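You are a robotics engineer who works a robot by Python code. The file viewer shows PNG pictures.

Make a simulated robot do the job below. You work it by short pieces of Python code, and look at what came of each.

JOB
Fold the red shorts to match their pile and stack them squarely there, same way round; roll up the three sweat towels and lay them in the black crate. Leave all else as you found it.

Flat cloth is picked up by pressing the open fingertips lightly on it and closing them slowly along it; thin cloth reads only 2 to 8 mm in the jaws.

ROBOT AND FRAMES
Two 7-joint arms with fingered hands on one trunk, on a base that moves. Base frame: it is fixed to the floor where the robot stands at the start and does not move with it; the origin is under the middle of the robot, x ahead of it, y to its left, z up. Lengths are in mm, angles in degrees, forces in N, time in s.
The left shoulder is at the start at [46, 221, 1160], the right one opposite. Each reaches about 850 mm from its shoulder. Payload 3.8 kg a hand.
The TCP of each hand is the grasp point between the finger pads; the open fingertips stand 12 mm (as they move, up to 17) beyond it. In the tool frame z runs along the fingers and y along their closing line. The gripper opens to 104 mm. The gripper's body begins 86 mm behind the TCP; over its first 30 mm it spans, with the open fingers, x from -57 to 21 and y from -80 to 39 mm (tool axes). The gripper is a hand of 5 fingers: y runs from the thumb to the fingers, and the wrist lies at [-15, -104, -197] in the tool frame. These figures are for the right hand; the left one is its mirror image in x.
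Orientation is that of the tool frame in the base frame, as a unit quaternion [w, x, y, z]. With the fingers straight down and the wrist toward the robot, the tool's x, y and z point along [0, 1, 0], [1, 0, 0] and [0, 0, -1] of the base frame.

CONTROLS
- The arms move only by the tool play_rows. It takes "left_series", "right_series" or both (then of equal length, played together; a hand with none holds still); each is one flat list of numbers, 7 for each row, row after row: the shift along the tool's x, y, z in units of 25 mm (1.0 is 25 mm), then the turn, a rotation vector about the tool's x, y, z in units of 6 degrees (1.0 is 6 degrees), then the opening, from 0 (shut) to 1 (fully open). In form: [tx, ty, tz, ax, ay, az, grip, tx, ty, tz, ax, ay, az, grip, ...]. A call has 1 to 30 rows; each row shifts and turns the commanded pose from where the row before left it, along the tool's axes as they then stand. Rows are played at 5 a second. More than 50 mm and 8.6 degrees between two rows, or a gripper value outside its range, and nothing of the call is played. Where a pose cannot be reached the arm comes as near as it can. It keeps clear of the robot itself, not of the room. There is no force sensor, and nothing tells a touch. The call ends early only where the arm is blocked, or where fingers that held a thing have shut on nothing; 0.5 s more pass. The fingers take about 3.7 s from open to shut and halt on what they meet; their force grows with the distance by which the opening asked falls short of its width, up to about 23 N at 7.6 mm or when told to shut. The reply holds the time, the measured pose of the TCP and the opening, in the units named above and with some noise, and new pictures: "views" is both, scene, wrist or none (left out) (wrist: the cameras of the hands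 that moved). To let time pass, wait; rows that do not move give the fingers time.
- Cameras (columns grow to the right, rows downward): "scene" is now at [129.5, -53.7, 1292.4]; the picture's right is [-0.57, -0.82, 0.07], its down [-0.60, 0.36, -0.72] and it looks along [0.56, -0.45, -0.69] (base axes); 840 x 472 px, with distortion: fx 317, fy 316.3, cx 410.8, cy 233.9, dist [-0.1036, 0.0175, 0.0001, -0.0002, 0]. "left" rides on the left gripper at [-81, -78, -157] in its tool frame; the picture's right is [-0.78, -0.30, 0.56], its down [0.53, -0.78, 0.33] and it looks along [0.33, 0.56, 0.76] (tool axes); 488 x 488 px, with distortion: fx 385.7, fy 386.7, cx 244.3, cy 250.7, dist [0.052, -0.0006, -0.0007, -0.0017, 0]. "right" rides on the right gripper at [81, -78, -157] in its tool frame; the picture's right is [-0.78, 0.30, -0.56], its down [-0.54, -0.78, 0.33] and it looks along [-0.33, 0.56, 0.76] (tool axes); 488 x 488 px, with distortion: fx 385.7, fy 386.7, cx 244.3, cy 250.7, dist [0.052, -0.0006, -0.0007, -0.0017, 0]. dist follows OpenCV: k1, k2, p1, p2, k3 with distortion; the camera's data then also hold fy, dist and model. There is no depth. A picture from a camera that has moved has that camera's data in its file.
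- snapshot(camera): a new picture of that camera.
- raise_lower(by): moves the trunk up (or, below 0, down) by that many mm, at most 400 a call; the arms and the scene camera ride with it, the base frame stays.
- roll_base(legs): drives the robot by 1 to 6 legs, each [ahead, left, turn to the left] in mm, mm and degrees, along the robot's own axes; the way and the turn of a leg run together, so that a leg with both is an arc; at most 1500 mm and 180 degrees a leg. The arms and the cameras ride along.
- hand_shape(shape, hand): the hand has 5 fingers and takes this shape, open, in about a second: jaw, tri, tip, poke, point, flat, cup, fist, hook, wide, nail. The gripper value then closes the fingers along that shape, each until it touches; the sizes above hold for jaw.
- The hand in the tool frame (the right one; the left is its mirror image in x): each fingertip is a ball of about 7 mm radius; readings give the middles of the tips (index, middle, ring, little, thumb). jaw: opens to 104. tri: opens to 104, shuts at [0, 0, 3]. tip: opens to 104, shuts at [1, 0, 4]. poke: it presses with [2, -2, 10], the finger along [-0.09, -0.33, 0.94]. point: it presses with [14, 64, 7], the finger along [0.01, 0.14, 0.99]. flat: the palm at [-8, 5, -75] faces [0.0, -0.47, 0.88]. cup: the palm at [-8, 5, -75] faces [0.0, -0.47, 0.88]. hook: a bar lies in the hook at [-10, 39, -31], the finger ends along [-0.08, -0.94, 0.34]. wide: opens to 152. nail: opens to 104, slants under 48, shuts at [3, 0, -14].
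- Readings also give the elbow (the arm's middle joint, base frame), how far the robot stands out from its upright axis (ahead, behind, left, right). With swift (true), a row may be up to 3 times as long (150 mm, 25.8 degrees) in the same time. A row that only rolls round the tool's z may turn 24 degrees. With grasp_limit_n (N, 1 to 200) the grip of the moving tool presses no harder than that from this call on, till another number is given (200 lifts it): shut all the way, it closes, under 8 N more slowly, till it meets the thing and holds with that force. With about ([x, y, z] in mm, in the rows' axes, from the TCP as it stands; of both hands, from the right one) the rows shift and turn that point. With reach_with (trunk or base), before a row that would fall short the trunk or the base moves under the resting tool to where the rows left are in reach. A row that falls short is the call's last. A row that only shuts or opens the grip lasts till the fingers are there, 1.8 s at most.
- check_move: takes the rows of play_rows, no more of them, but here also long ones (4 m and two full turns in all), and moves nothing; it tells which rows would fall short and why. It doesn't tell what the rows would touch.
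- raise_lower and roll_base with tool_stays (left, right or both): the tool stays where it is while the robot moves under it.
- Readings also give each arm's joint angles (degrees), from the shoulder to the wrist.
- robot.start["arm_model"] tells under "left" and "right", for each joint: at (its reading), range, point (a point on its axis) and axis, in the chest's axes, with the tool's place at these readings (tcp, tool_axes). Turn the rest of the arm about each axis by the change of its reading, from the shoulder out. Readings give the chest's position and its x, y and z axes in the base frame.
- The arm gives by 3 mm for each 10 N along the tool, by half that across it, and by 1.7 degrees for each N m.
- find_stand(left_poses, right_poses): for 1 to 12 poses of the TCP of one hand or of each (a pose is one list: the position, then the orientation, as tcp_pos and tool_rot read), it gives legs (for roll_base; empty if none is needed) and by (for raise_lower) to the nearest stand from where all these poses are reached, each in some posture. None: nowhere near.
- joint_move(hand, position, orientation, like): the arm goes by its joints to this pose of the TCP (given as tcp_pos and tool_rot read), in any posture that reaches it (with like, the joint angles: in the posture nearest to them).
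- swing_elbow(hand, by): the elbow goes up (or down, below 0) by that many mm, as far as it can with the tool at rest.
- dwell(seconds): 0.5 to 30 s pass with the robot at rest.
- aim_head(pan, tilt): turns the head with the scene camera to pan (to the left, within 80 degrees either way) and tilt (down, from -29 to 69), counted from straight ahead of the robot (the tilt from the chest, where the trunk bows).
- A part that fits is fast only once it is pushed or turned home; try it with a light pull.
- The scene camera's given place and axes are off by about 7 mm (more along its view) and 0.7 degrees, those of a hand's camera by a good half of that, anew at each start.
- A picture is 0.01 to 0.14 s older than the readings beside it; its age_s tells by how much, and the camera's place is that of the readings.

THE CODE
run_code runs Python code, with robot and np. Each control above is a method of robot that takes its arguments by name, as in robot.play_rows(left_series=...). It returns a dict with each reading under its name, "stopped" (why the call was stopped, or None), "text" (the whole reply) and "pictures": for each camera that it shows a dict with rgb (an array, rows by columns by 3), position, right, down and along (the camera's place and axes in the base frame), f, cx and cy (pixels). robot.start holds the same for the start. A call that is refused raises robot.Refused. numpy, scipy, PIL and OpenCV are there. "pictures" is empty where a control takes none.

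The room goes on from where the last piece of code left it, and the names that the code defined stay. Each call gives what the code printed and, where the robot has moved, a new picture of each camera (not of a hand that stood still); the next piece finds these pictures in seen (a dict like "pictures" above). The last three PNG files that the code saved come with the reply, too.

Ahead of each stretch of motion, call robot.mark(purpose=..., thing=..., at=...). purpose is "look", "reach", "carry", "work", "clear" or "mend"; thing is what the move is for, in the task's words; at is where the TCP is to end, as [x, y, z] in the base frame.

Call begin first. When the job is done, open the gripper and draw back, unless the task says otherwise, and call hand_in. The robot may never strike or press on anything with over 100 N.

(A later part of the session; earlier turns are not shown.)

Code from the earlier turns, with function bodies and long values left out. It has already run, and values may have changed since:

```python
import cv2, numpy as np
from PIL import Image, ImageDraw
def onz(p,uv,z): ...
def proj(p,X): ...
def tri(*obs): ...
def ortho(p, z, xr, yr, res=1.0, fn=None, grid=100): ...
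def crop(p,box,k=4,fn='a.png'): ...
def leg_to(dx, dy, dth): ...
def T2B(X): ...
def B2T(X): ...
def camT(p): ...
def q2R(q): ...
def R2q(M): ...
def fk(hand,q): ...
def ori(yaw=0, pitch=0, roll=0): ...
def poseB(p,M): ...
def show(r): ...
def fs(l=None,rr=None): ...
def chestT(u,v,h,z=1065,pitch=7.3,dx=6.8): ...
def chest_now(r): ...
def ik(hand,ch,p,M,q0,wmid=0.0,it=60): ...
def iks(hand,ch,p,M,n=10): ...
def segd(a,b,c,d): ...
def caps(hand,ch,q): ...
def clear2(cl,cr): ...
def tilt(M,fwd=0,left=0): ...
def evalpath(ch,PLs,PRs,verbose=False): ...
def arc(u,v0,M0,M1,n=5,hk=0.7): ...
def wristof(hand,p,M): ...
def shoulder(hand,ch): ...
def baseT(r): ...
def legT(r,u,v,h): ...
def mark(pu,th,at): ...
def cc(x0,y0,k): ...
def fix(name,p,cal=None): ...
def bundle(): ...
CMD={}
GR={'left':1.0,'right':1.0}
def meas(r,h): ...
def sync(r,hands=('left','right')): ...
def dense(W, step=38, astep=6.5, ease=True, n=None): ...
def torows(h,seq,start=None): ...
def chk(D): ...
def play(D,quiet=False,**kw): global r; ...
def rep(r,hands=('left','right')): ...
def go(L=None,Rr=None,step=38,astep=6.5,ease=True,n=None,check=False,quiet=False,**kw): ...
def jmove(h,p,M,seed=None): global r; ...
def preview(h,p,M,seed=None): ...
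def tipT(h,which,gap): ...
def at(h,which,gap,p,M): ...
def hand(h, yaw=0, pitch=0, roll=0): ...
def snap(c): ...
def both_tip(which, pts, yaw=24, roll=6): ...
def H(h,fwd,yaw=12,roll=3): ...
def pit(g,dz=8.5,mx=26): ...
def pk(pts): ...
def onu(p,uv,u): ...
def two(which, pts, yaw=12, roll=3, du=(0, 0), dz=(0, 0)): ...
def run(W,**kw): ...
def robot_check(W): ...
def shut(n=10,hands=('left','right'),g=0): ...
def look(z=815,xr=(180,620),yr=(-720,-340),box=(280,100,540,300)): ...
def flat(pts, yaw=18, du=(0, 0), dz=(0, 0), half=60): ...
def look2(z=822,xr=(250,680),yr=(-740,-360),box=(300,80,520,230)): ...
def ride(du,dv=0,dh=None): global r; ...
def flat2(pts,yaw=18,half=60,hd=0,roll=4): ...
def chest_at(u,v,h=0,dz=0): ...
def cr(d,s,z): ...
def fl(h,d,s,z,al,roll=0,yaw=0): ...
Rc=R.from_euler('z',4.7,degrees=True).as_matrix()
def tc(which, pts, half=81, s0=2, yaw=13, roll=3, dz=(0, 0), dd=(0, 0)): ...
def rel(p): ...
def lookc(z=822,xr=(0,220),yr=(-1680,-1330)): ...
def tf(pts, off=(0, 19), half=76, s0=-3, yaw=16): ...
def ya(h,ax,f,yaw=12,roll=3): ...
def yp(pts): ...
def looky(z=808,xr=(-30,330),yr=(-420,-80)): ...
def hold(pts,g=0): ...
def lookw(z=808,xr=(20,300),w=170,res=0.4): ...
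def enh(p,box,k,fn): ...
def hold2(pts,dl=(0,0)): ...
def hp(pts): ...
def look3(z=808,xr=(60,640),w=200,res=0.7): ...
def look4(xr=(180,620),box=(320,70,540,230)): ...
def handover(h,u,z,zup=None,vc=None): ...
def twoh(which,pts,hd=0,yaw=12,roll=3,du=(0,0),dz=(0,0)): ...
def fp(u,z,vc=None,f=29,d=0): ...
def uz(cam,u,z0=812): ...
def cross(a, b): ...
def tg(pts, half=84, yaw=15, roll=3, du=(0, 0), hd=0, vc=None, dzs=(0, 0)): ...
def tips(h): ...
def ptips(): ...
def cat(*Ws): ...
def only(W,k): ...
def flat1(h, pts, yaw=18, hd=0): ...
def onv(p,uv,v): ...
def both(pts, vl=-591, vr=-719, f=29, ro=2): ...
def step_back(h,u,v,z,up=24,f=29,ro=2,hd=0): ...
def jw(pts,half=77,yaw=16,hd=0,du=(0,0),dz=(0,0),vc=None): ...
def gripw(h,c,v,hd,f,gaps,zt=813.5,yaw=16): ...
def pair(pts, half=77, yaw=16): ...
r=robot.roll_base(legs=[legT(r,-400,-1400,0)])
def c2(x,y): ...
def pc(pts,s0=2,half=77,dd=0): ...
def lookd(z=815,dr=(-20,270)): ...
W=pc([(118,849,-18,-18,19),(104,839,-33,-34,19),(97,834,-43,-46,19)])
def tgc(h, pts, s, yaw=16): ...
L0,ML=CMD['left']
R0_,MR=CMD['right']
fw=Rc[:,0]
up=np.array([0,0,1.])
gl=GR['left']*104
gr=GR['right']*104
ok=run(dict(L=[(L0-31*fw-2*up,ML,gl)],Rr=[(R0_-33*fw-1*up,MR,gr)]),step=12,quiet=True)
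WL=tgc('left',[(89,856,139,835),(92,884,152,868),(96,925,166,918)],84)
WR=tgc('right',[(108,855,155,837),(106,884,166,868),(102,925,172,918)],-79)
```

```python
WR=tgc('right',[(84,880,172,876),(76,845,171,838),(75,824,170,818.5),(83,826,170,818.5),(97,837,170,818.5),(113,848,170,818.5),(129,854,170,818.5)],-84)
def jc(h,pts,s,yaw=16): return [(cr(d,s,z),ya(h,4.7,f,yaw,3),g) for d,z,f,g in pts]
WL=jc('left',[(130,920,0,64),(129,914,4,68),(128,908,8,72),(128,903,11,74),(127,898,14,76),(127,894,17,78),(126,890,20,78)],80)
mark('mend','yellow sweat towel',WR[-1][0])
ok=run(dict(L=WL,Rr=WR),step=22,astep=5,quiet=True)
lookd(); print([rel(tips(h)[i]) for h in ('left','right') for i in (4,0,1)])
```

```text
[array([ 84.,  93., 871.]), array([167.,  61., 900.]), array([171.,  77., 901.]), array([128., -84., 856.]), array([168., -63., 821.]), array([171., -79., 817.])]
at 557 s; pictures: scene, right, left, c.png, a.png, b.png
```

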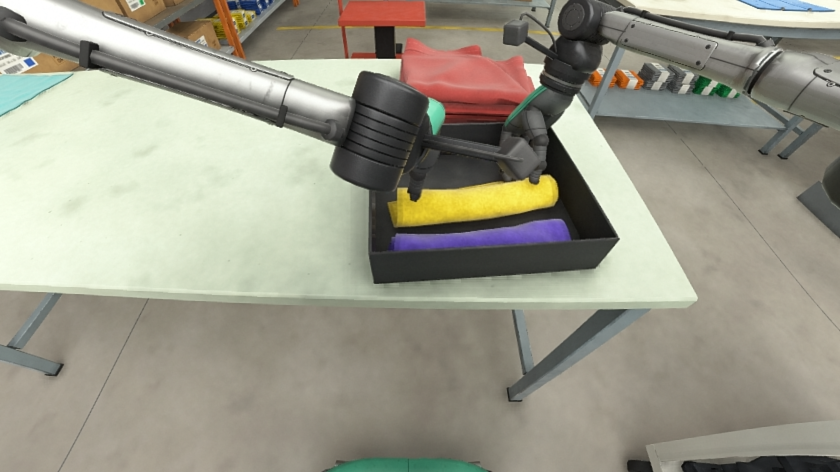

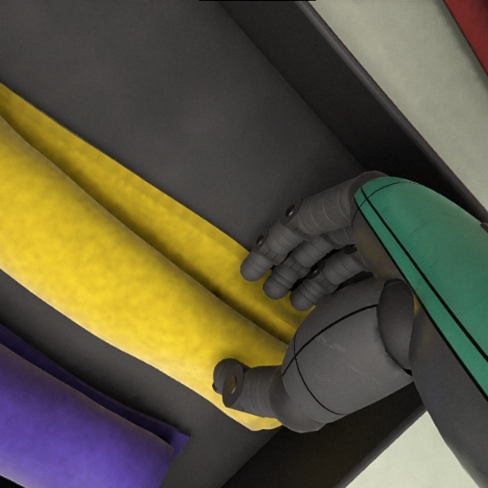

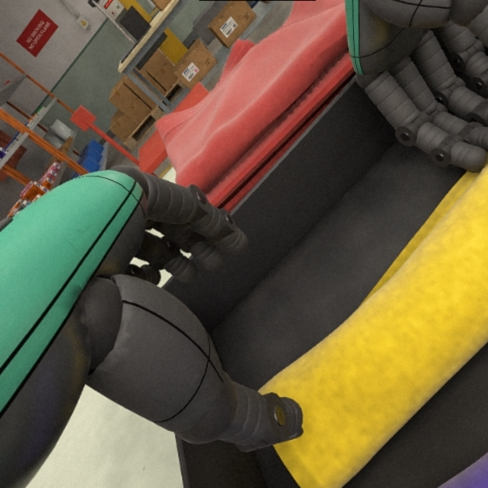

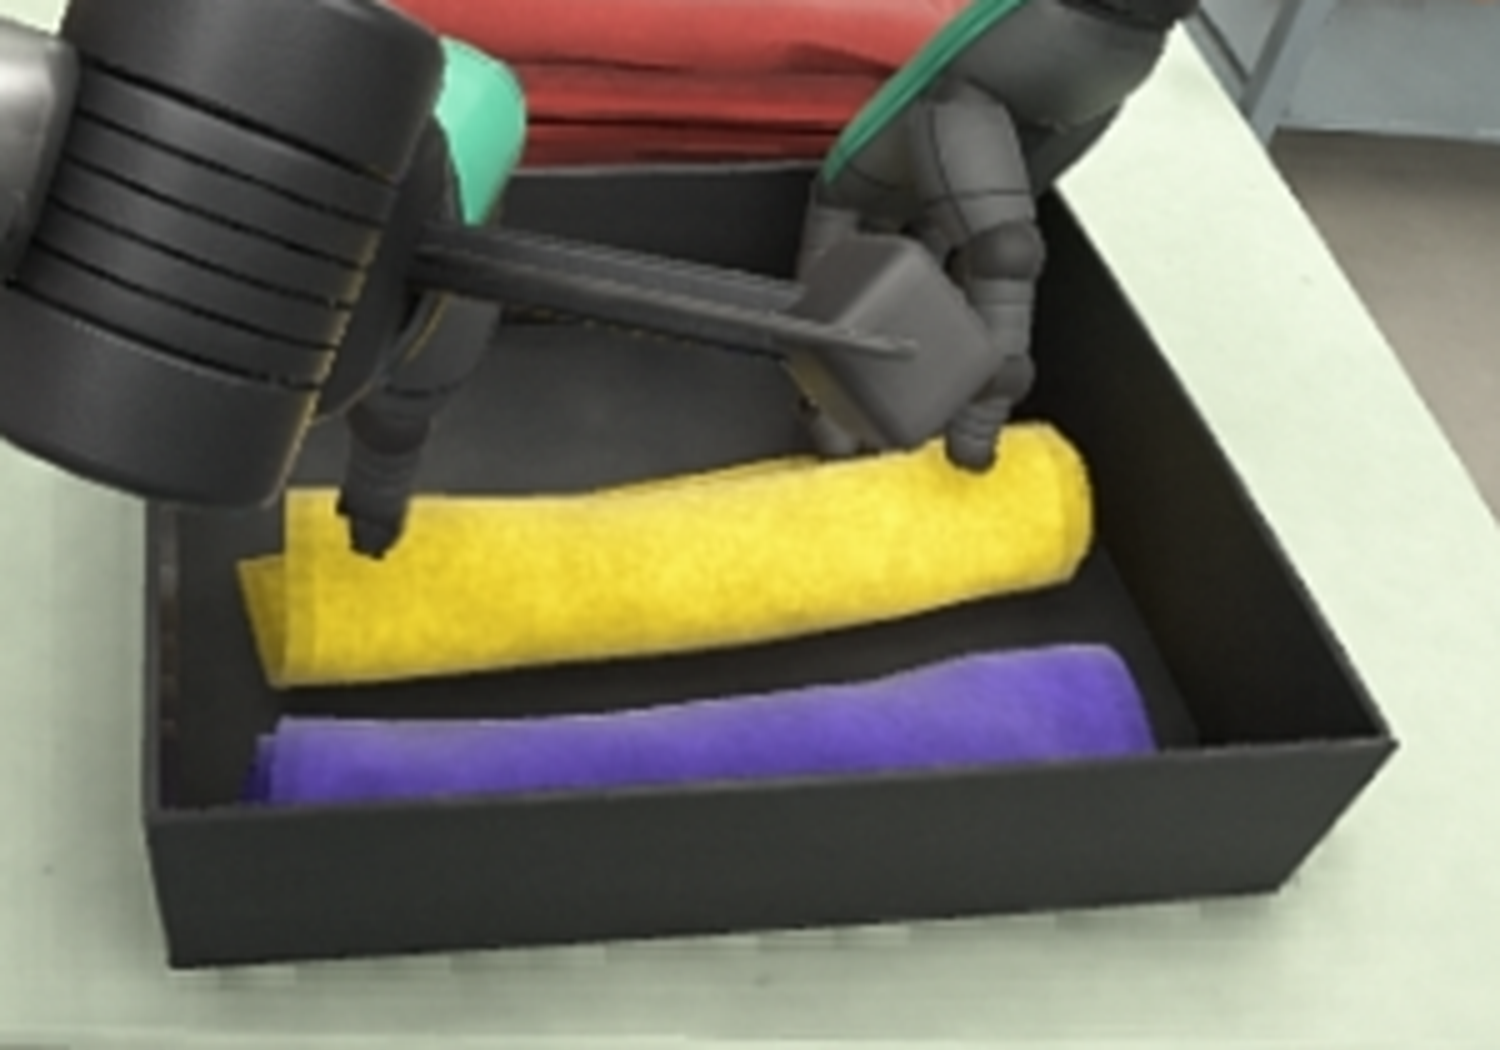

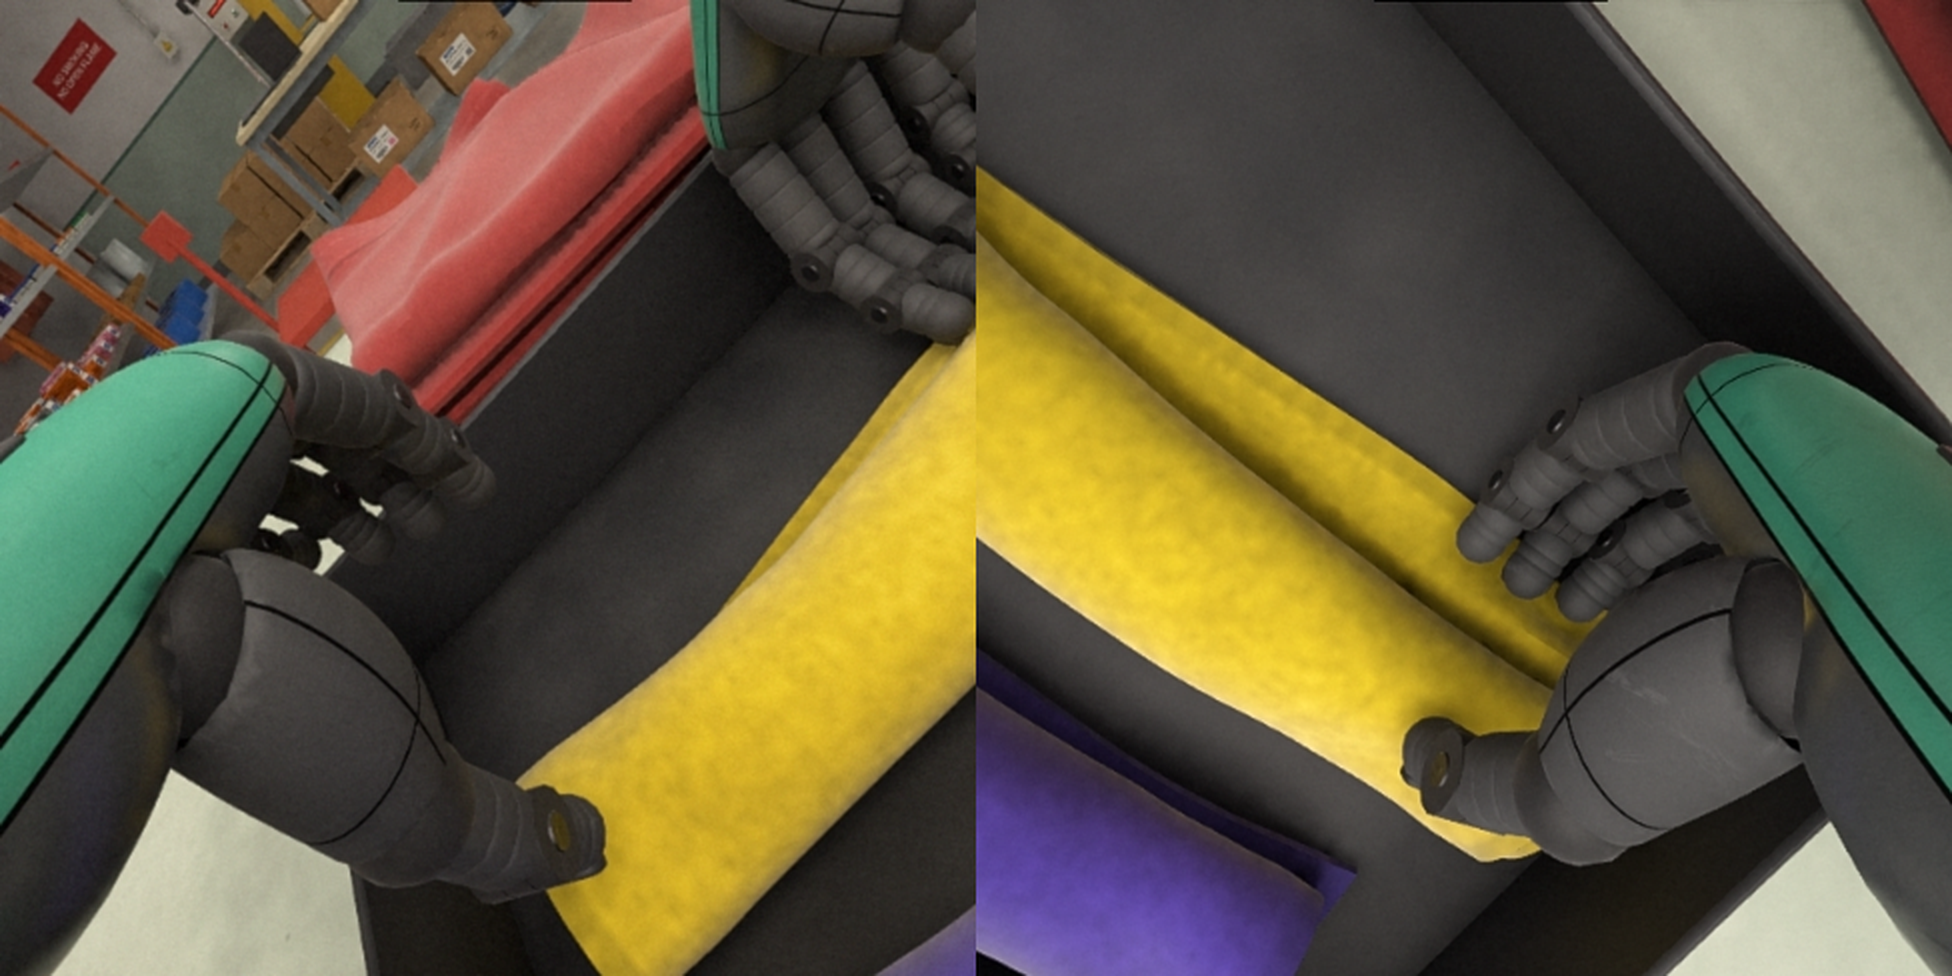

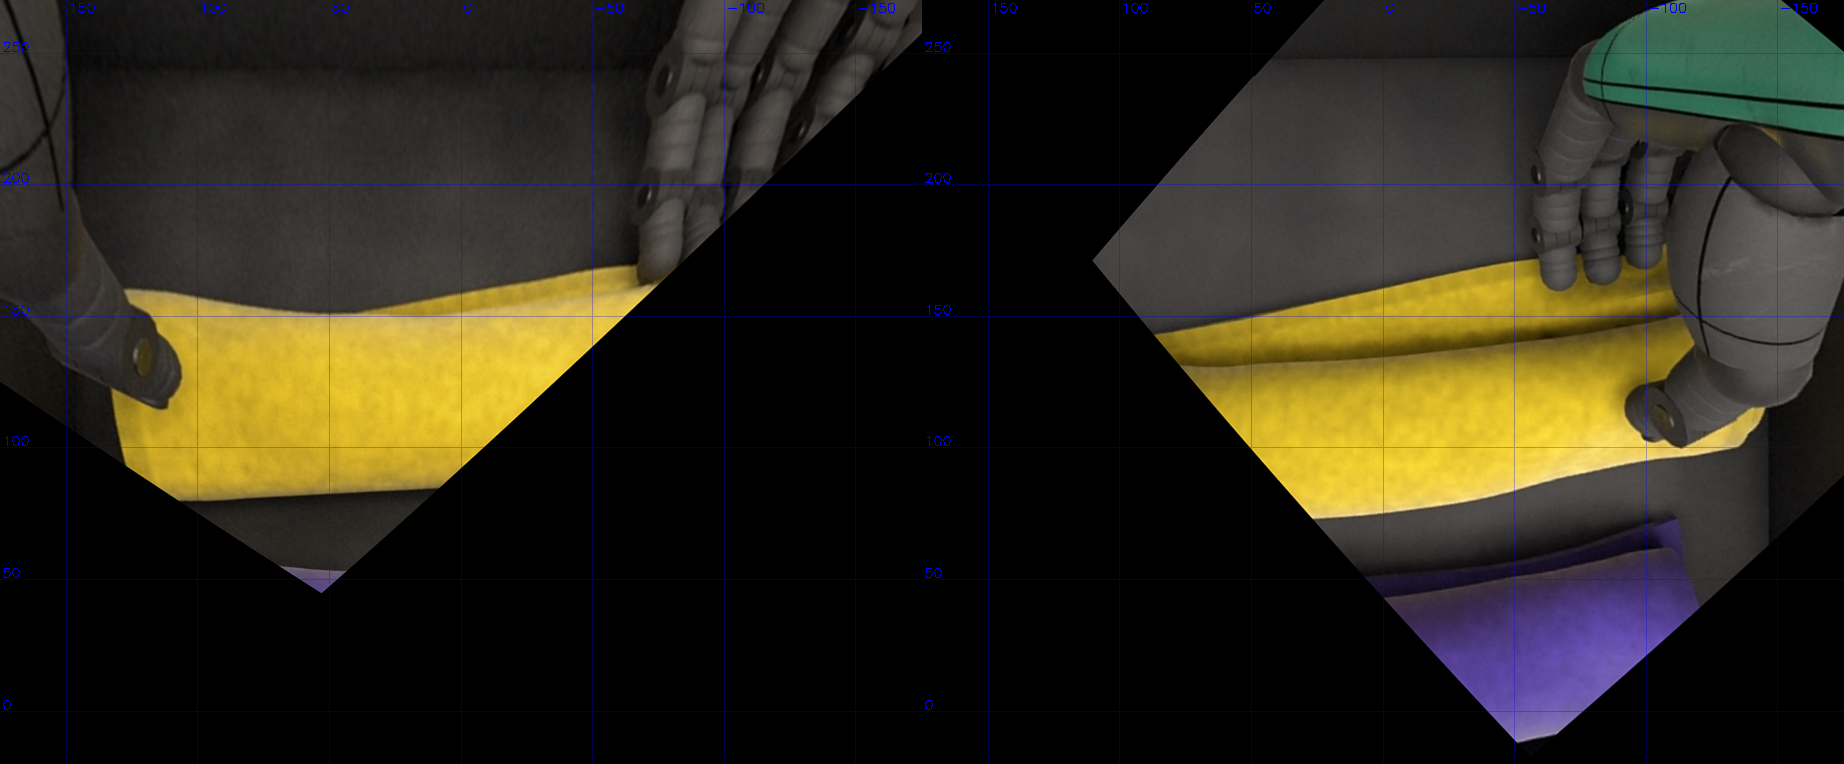

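```python
lookd()
ptips()
```

```text
left thumb [  107.8 -1406.8   871.4] index [  193.2 -1431.5   900.2] mid [  196.6 -1415.2   901.4]
right thumb [  166.4 -1578.9   856. ] index [  204.3 -1554.9   821.3] mid [  208.8 -1571.1   817.3]
at 557 s; pictures: c.png, a.png, b.png
```

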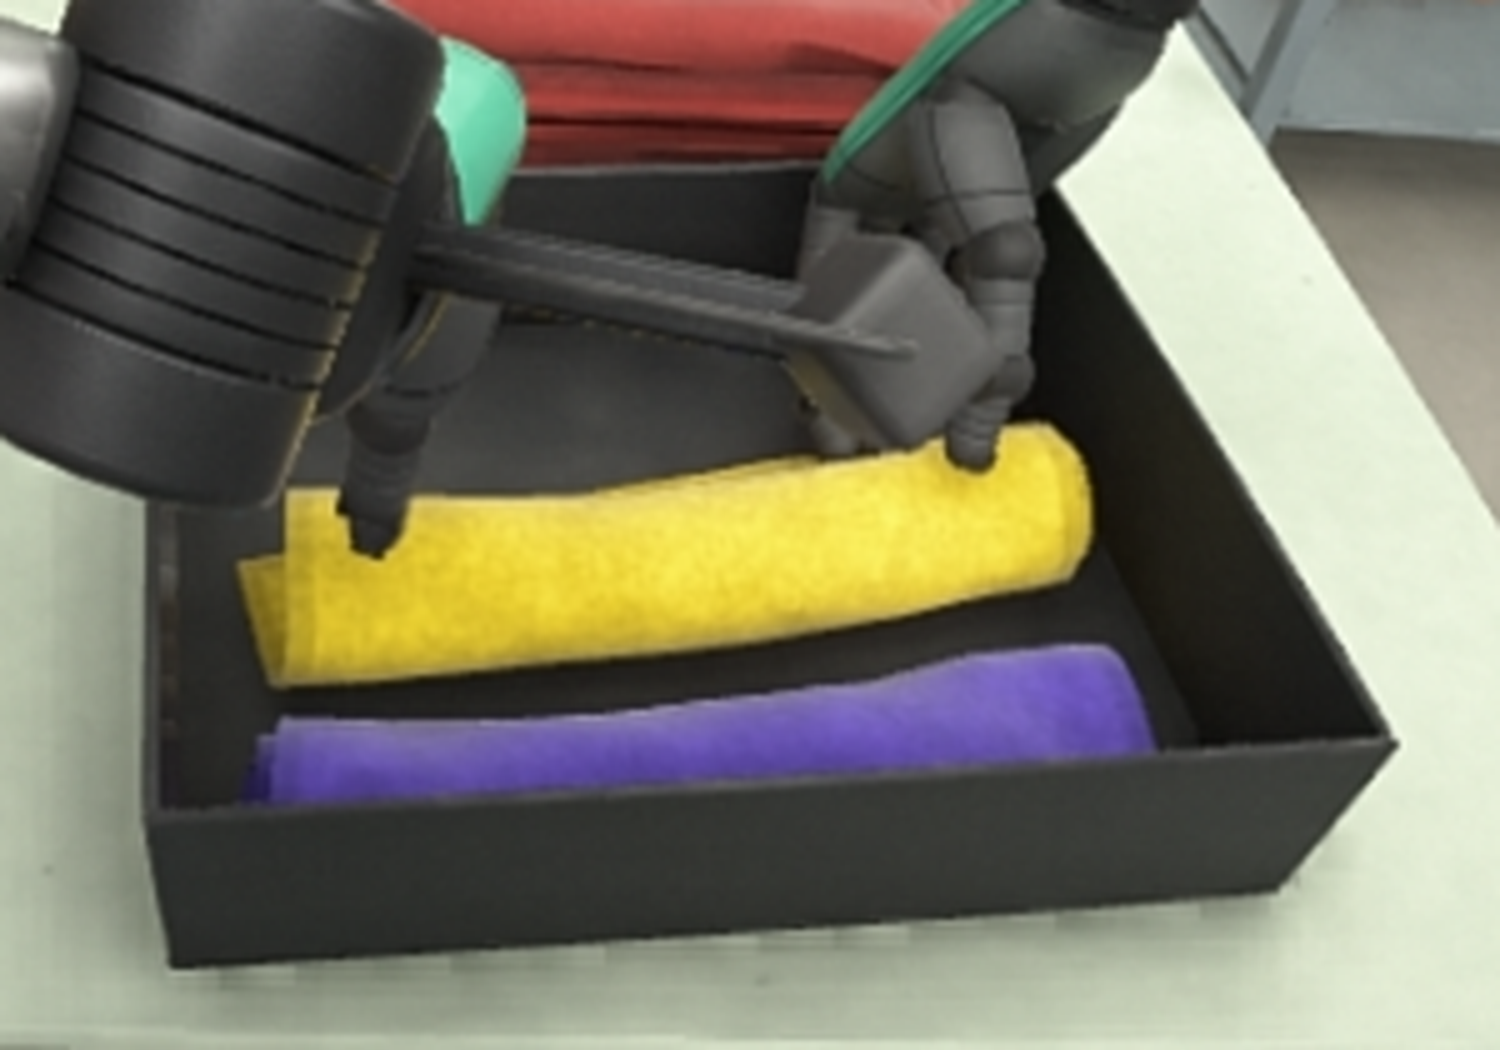

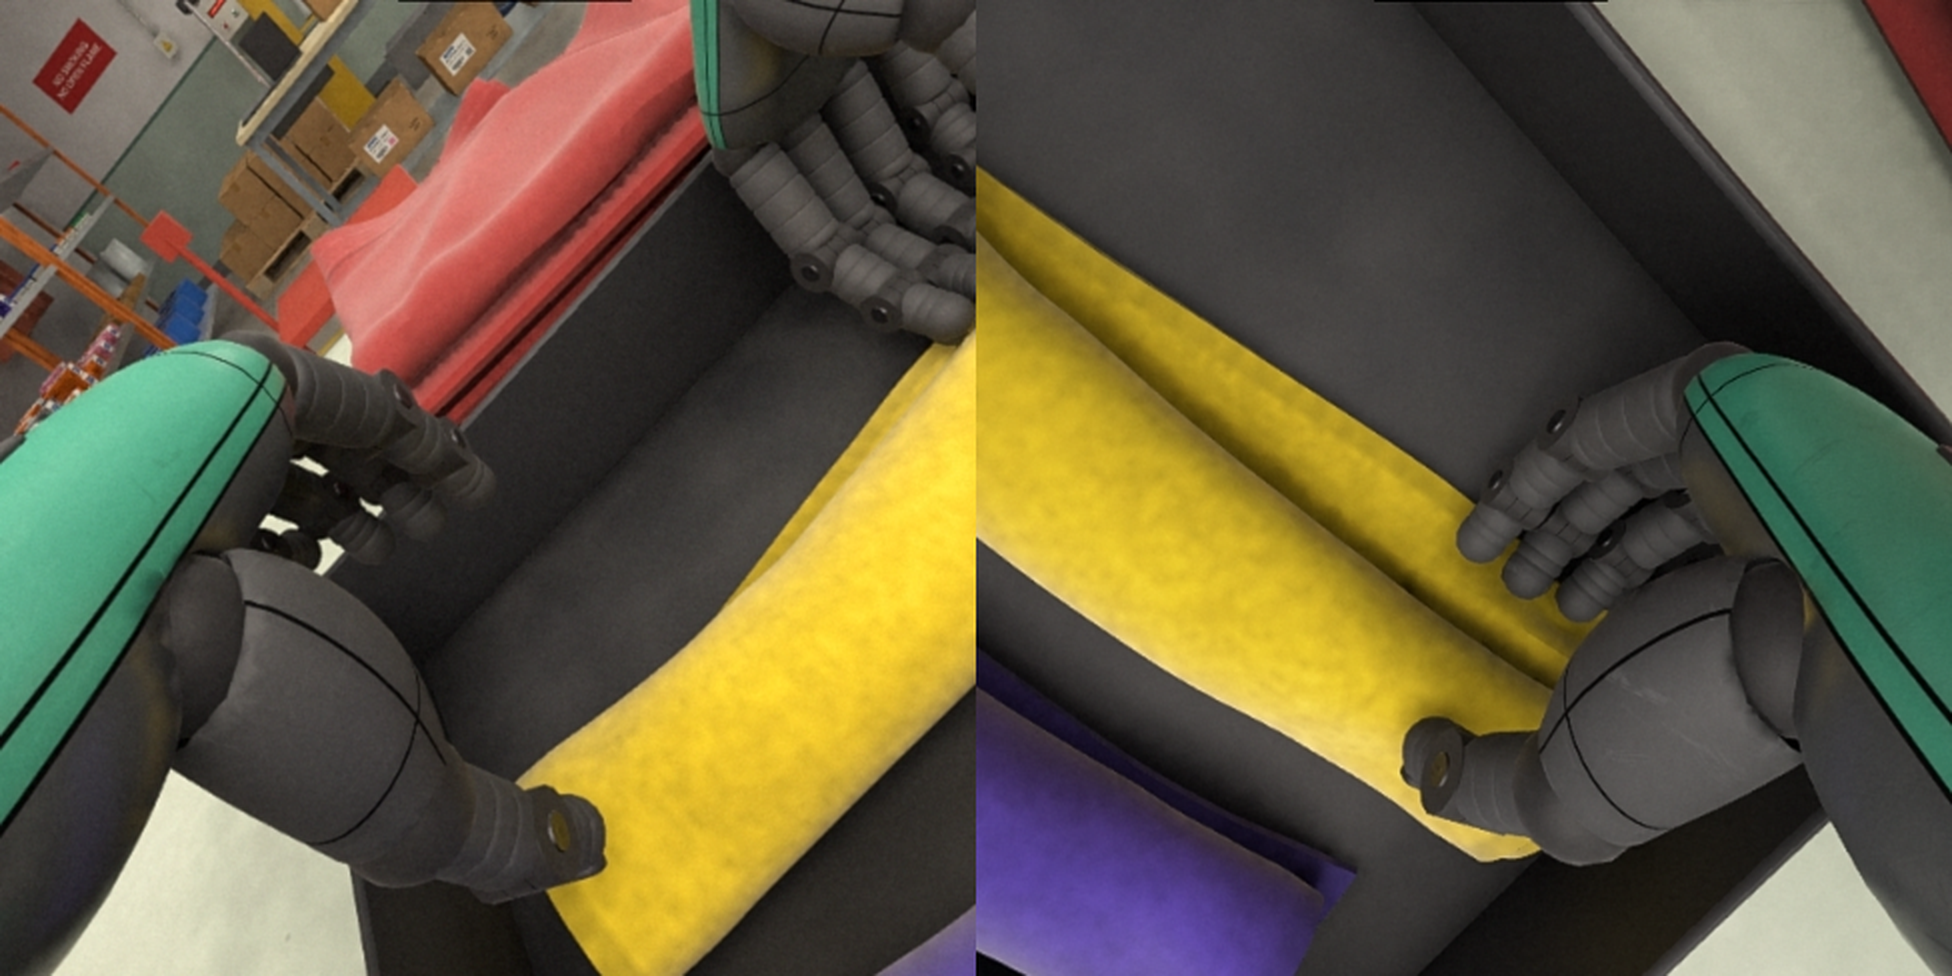

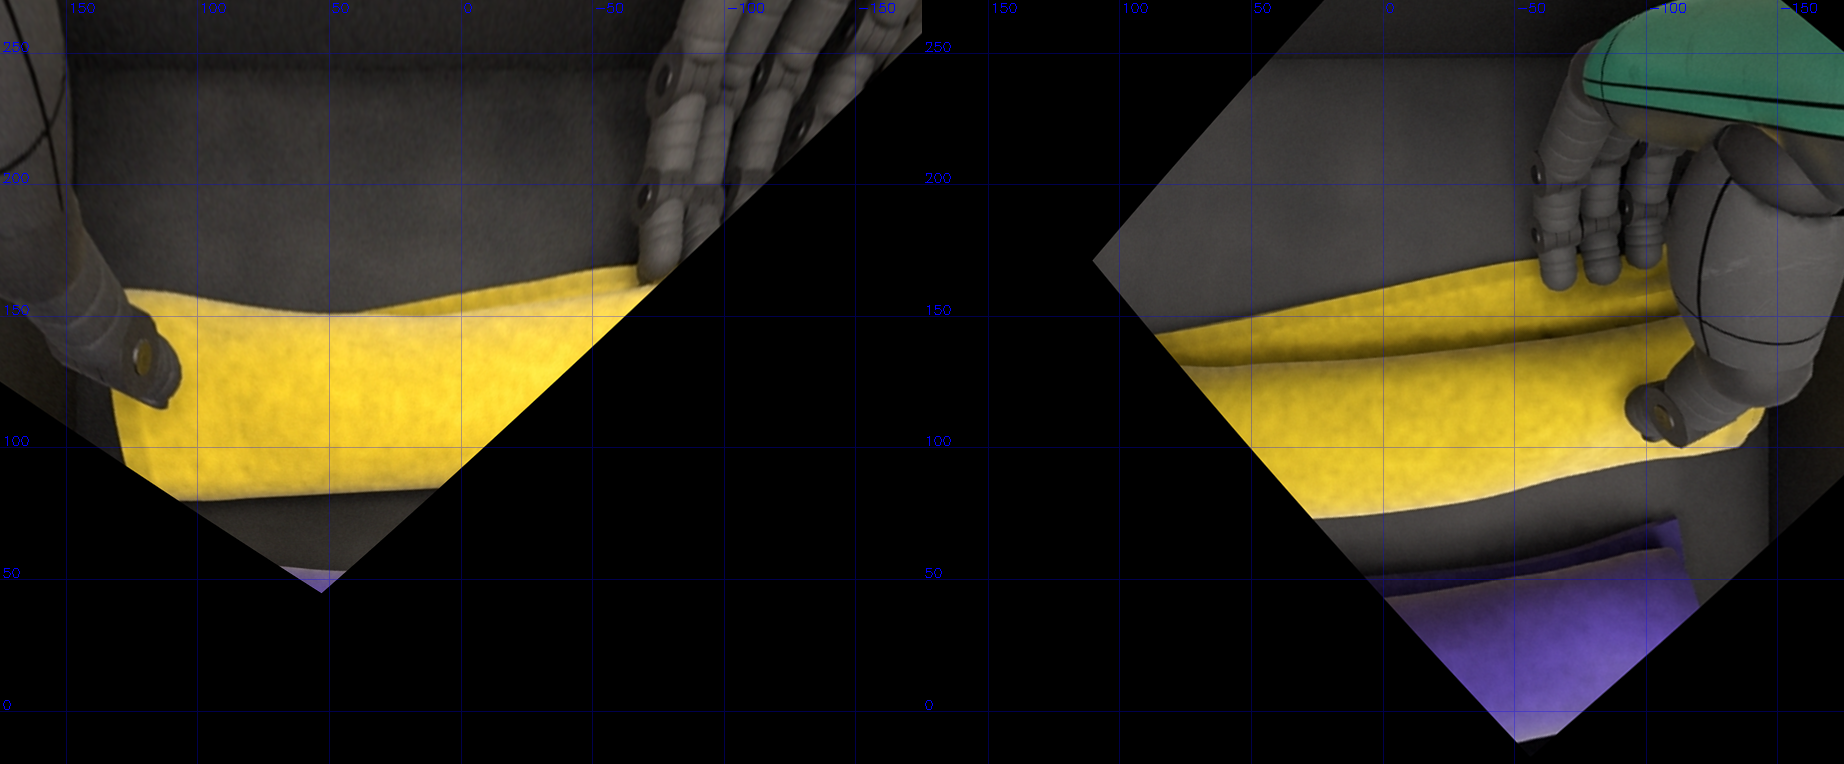

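```python
mark('clear','yellow towel',[205,-1490,965])
pR,MR=CMD['right']; pL,ML=CMD['left']
Rr=[(pR+[-1,0,16],MR,50),(pR+[0,8,55],ya('right',3,-28,14,3),56),(np.array([198,-1520,940.]),ya('right',1,-8,12,3),62),(np.array([205,-1487,965.]),ya('right',0,3,12,3),62)]
L=[(pL+[0,0,8],ML,78),(pL+[12,12,32],ya('left',3,15,14,3),72),(np.array([192,-1335,950.]),ya('left',1,7,12,3),64),(np.array([205,-1307,965.]),ya('left',0,3,12,3),62)]
ok=run(dict(L=L,Rr=Rr))
lookd()
S_=snap('scene'); Image.fromarray(S_['rgb']).resize((1680,944),Image.LANCZOS).save('a.png')
```

```text
left [  204.7 -1307.4   965.3] dev [-0.3 -0.4  0.3] ang 0.2 gap 64.8 q [143, 40, -118, 103, 87, -54, 54] elb [ -117. -1011.  1183.] tips [[-5.8, 37.7, 4.3], [11.1, 37.8, 4.4], [0.4, -39.3, 2.4]]
right [  204.9 -1486.7   965.6] dev [-0.1  0.3  0.6] ang 0.2 gap 60.5 q [132, 42, -104, 103, 80, -62, 54] elb [ -100. -1796.  1146.] tips [[5.2, 38.8, 3.9], [-10.6, 38.4, 4.3], [-0.1, -38.3, 3.6]]
t 559.1 chest z 1057.4
at 559 s; pictures: scene, right, left, c.png, b.png, a.png
```

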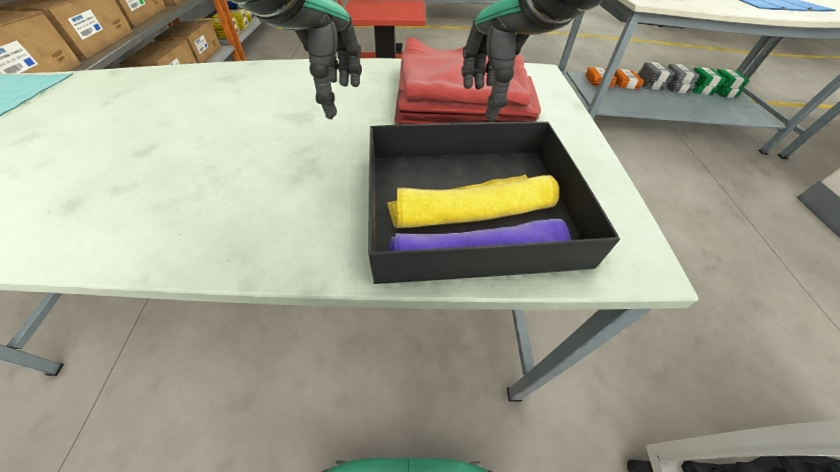

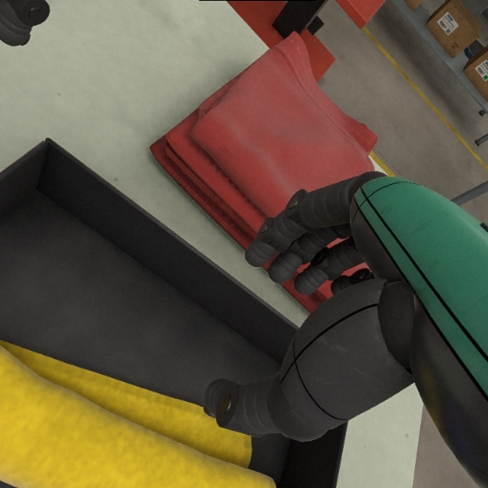

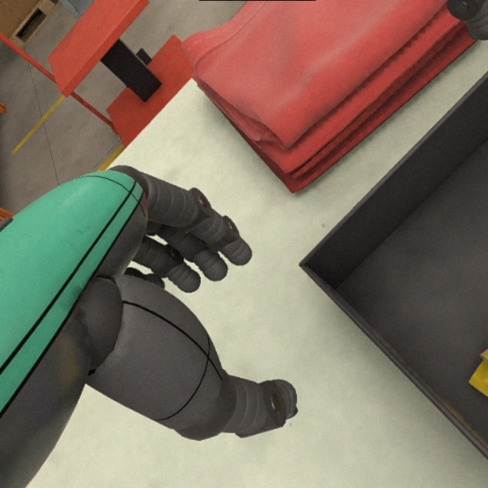

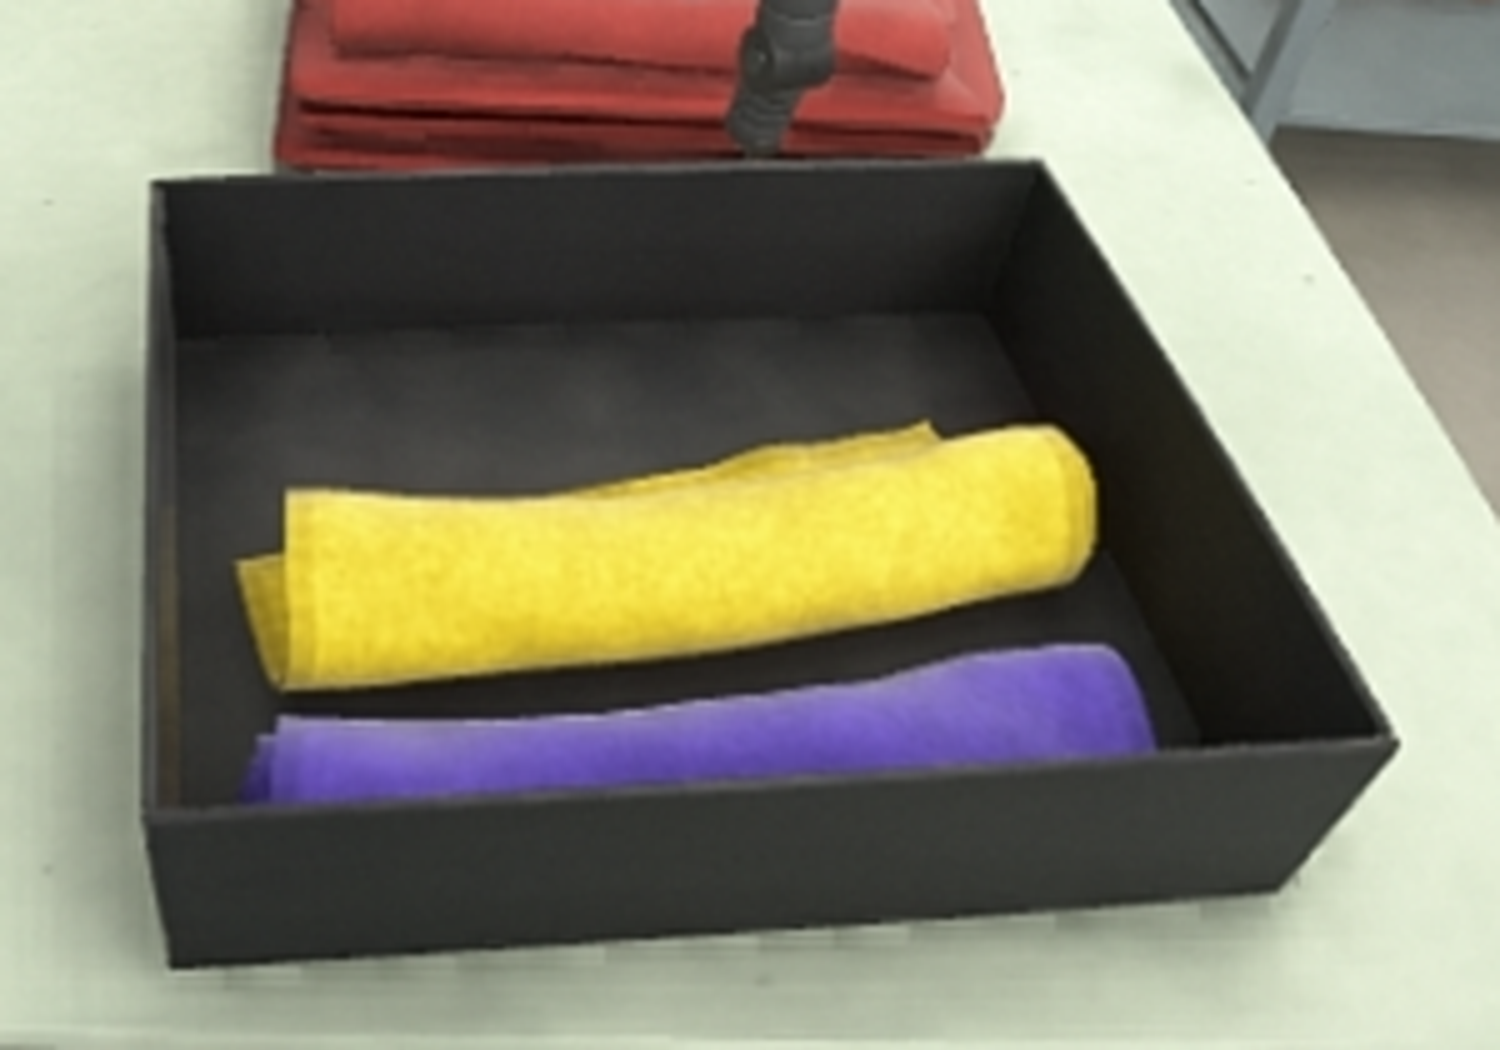

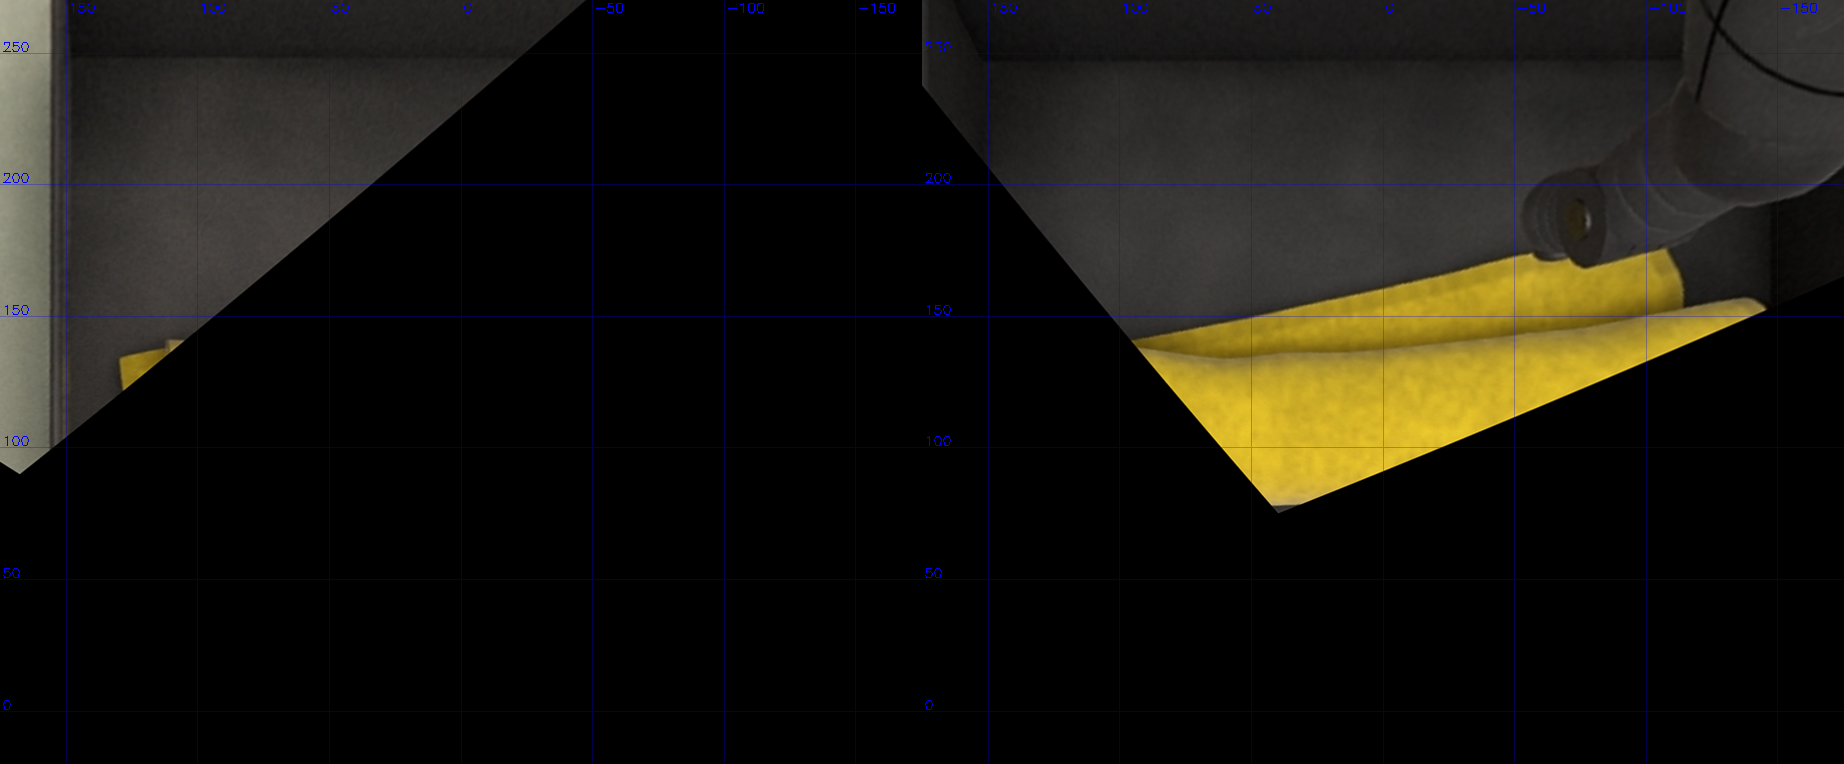

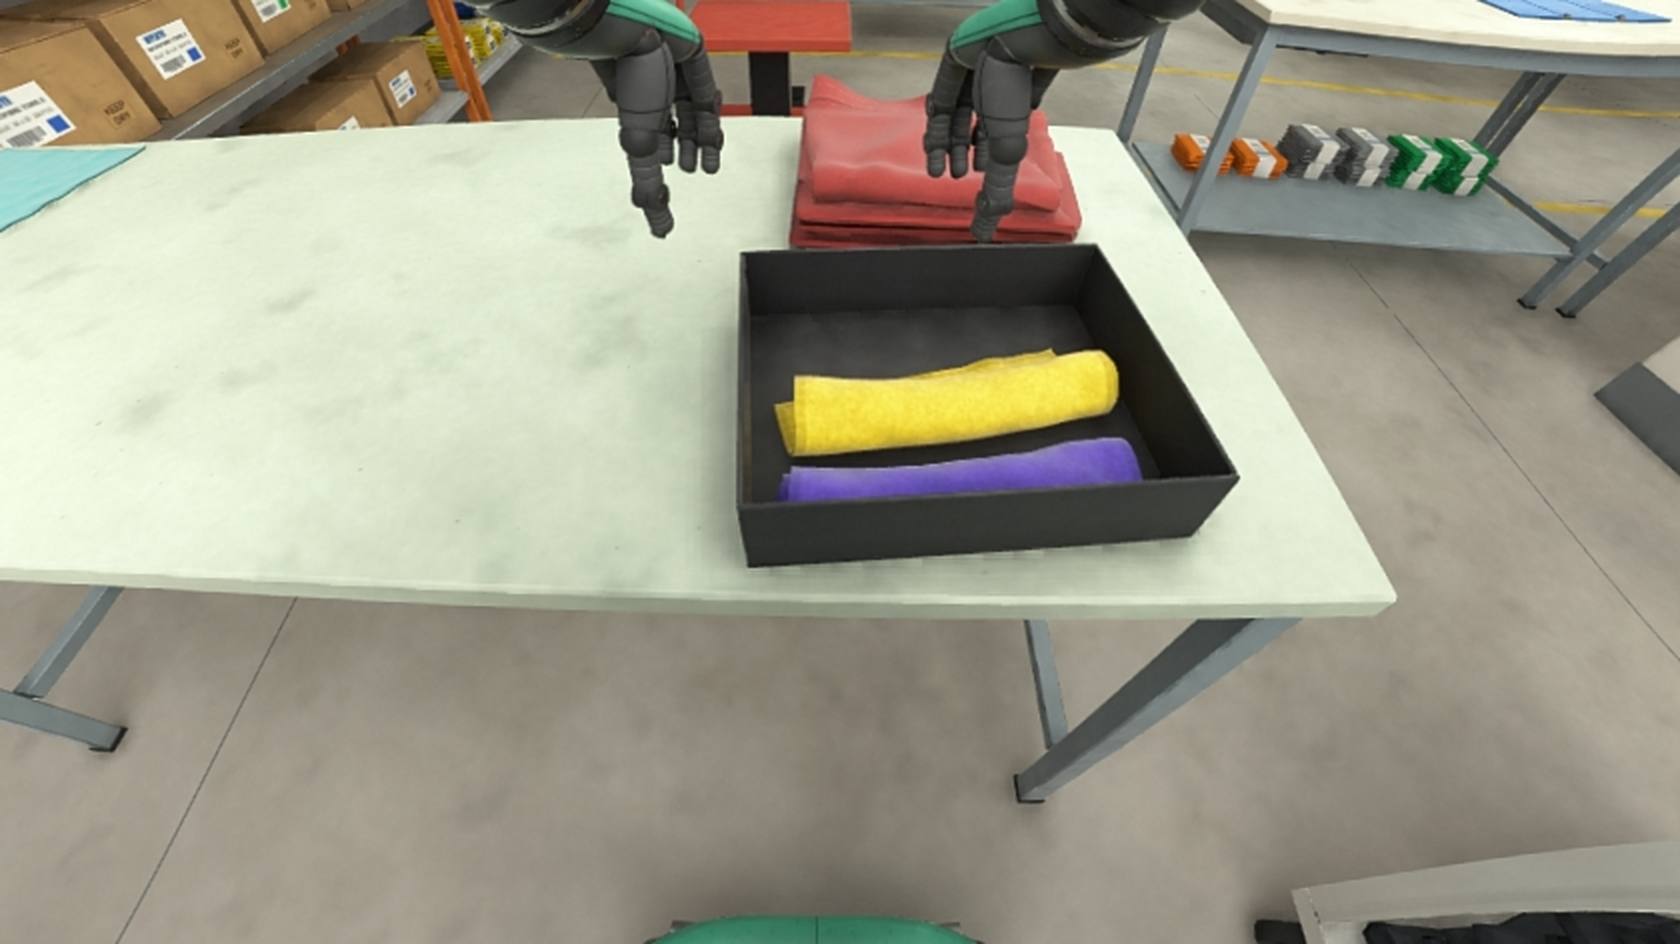

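```python
mark('reach','teal sweat towel',[258,-250,965])
r=robot.roll_base(legs=[legT(r,-345,-250,0)]); sync(r); print(r['stopped'],np.round(baseT(r),1))
vy=-235
S_=snap('scene'); Lp=snap('left'); Rp=snap('right')
Image.fromarray(np.hstack([ortho(fix(n,p),807,(230,760),(-420,-40),0.62,None,50) for n,p in (('left',Lp),('scene',S_),('right',Rp))])).save('b.png')
ptips()
```

```text
None [-354.3 -252.7    0.8]
left thumb [ 209.5 -142.4  960.4] index [ 283.8 -163.7  962.6] mid [ 287.2 -147.2  961.8]
right thumb [ 212.4 -338.1  959. ] index [ 286.4 -316.3  962.8] mid [ 289.5 -331.7  961.7]
at 565 s; pictures: scene, right, left, b.png
```

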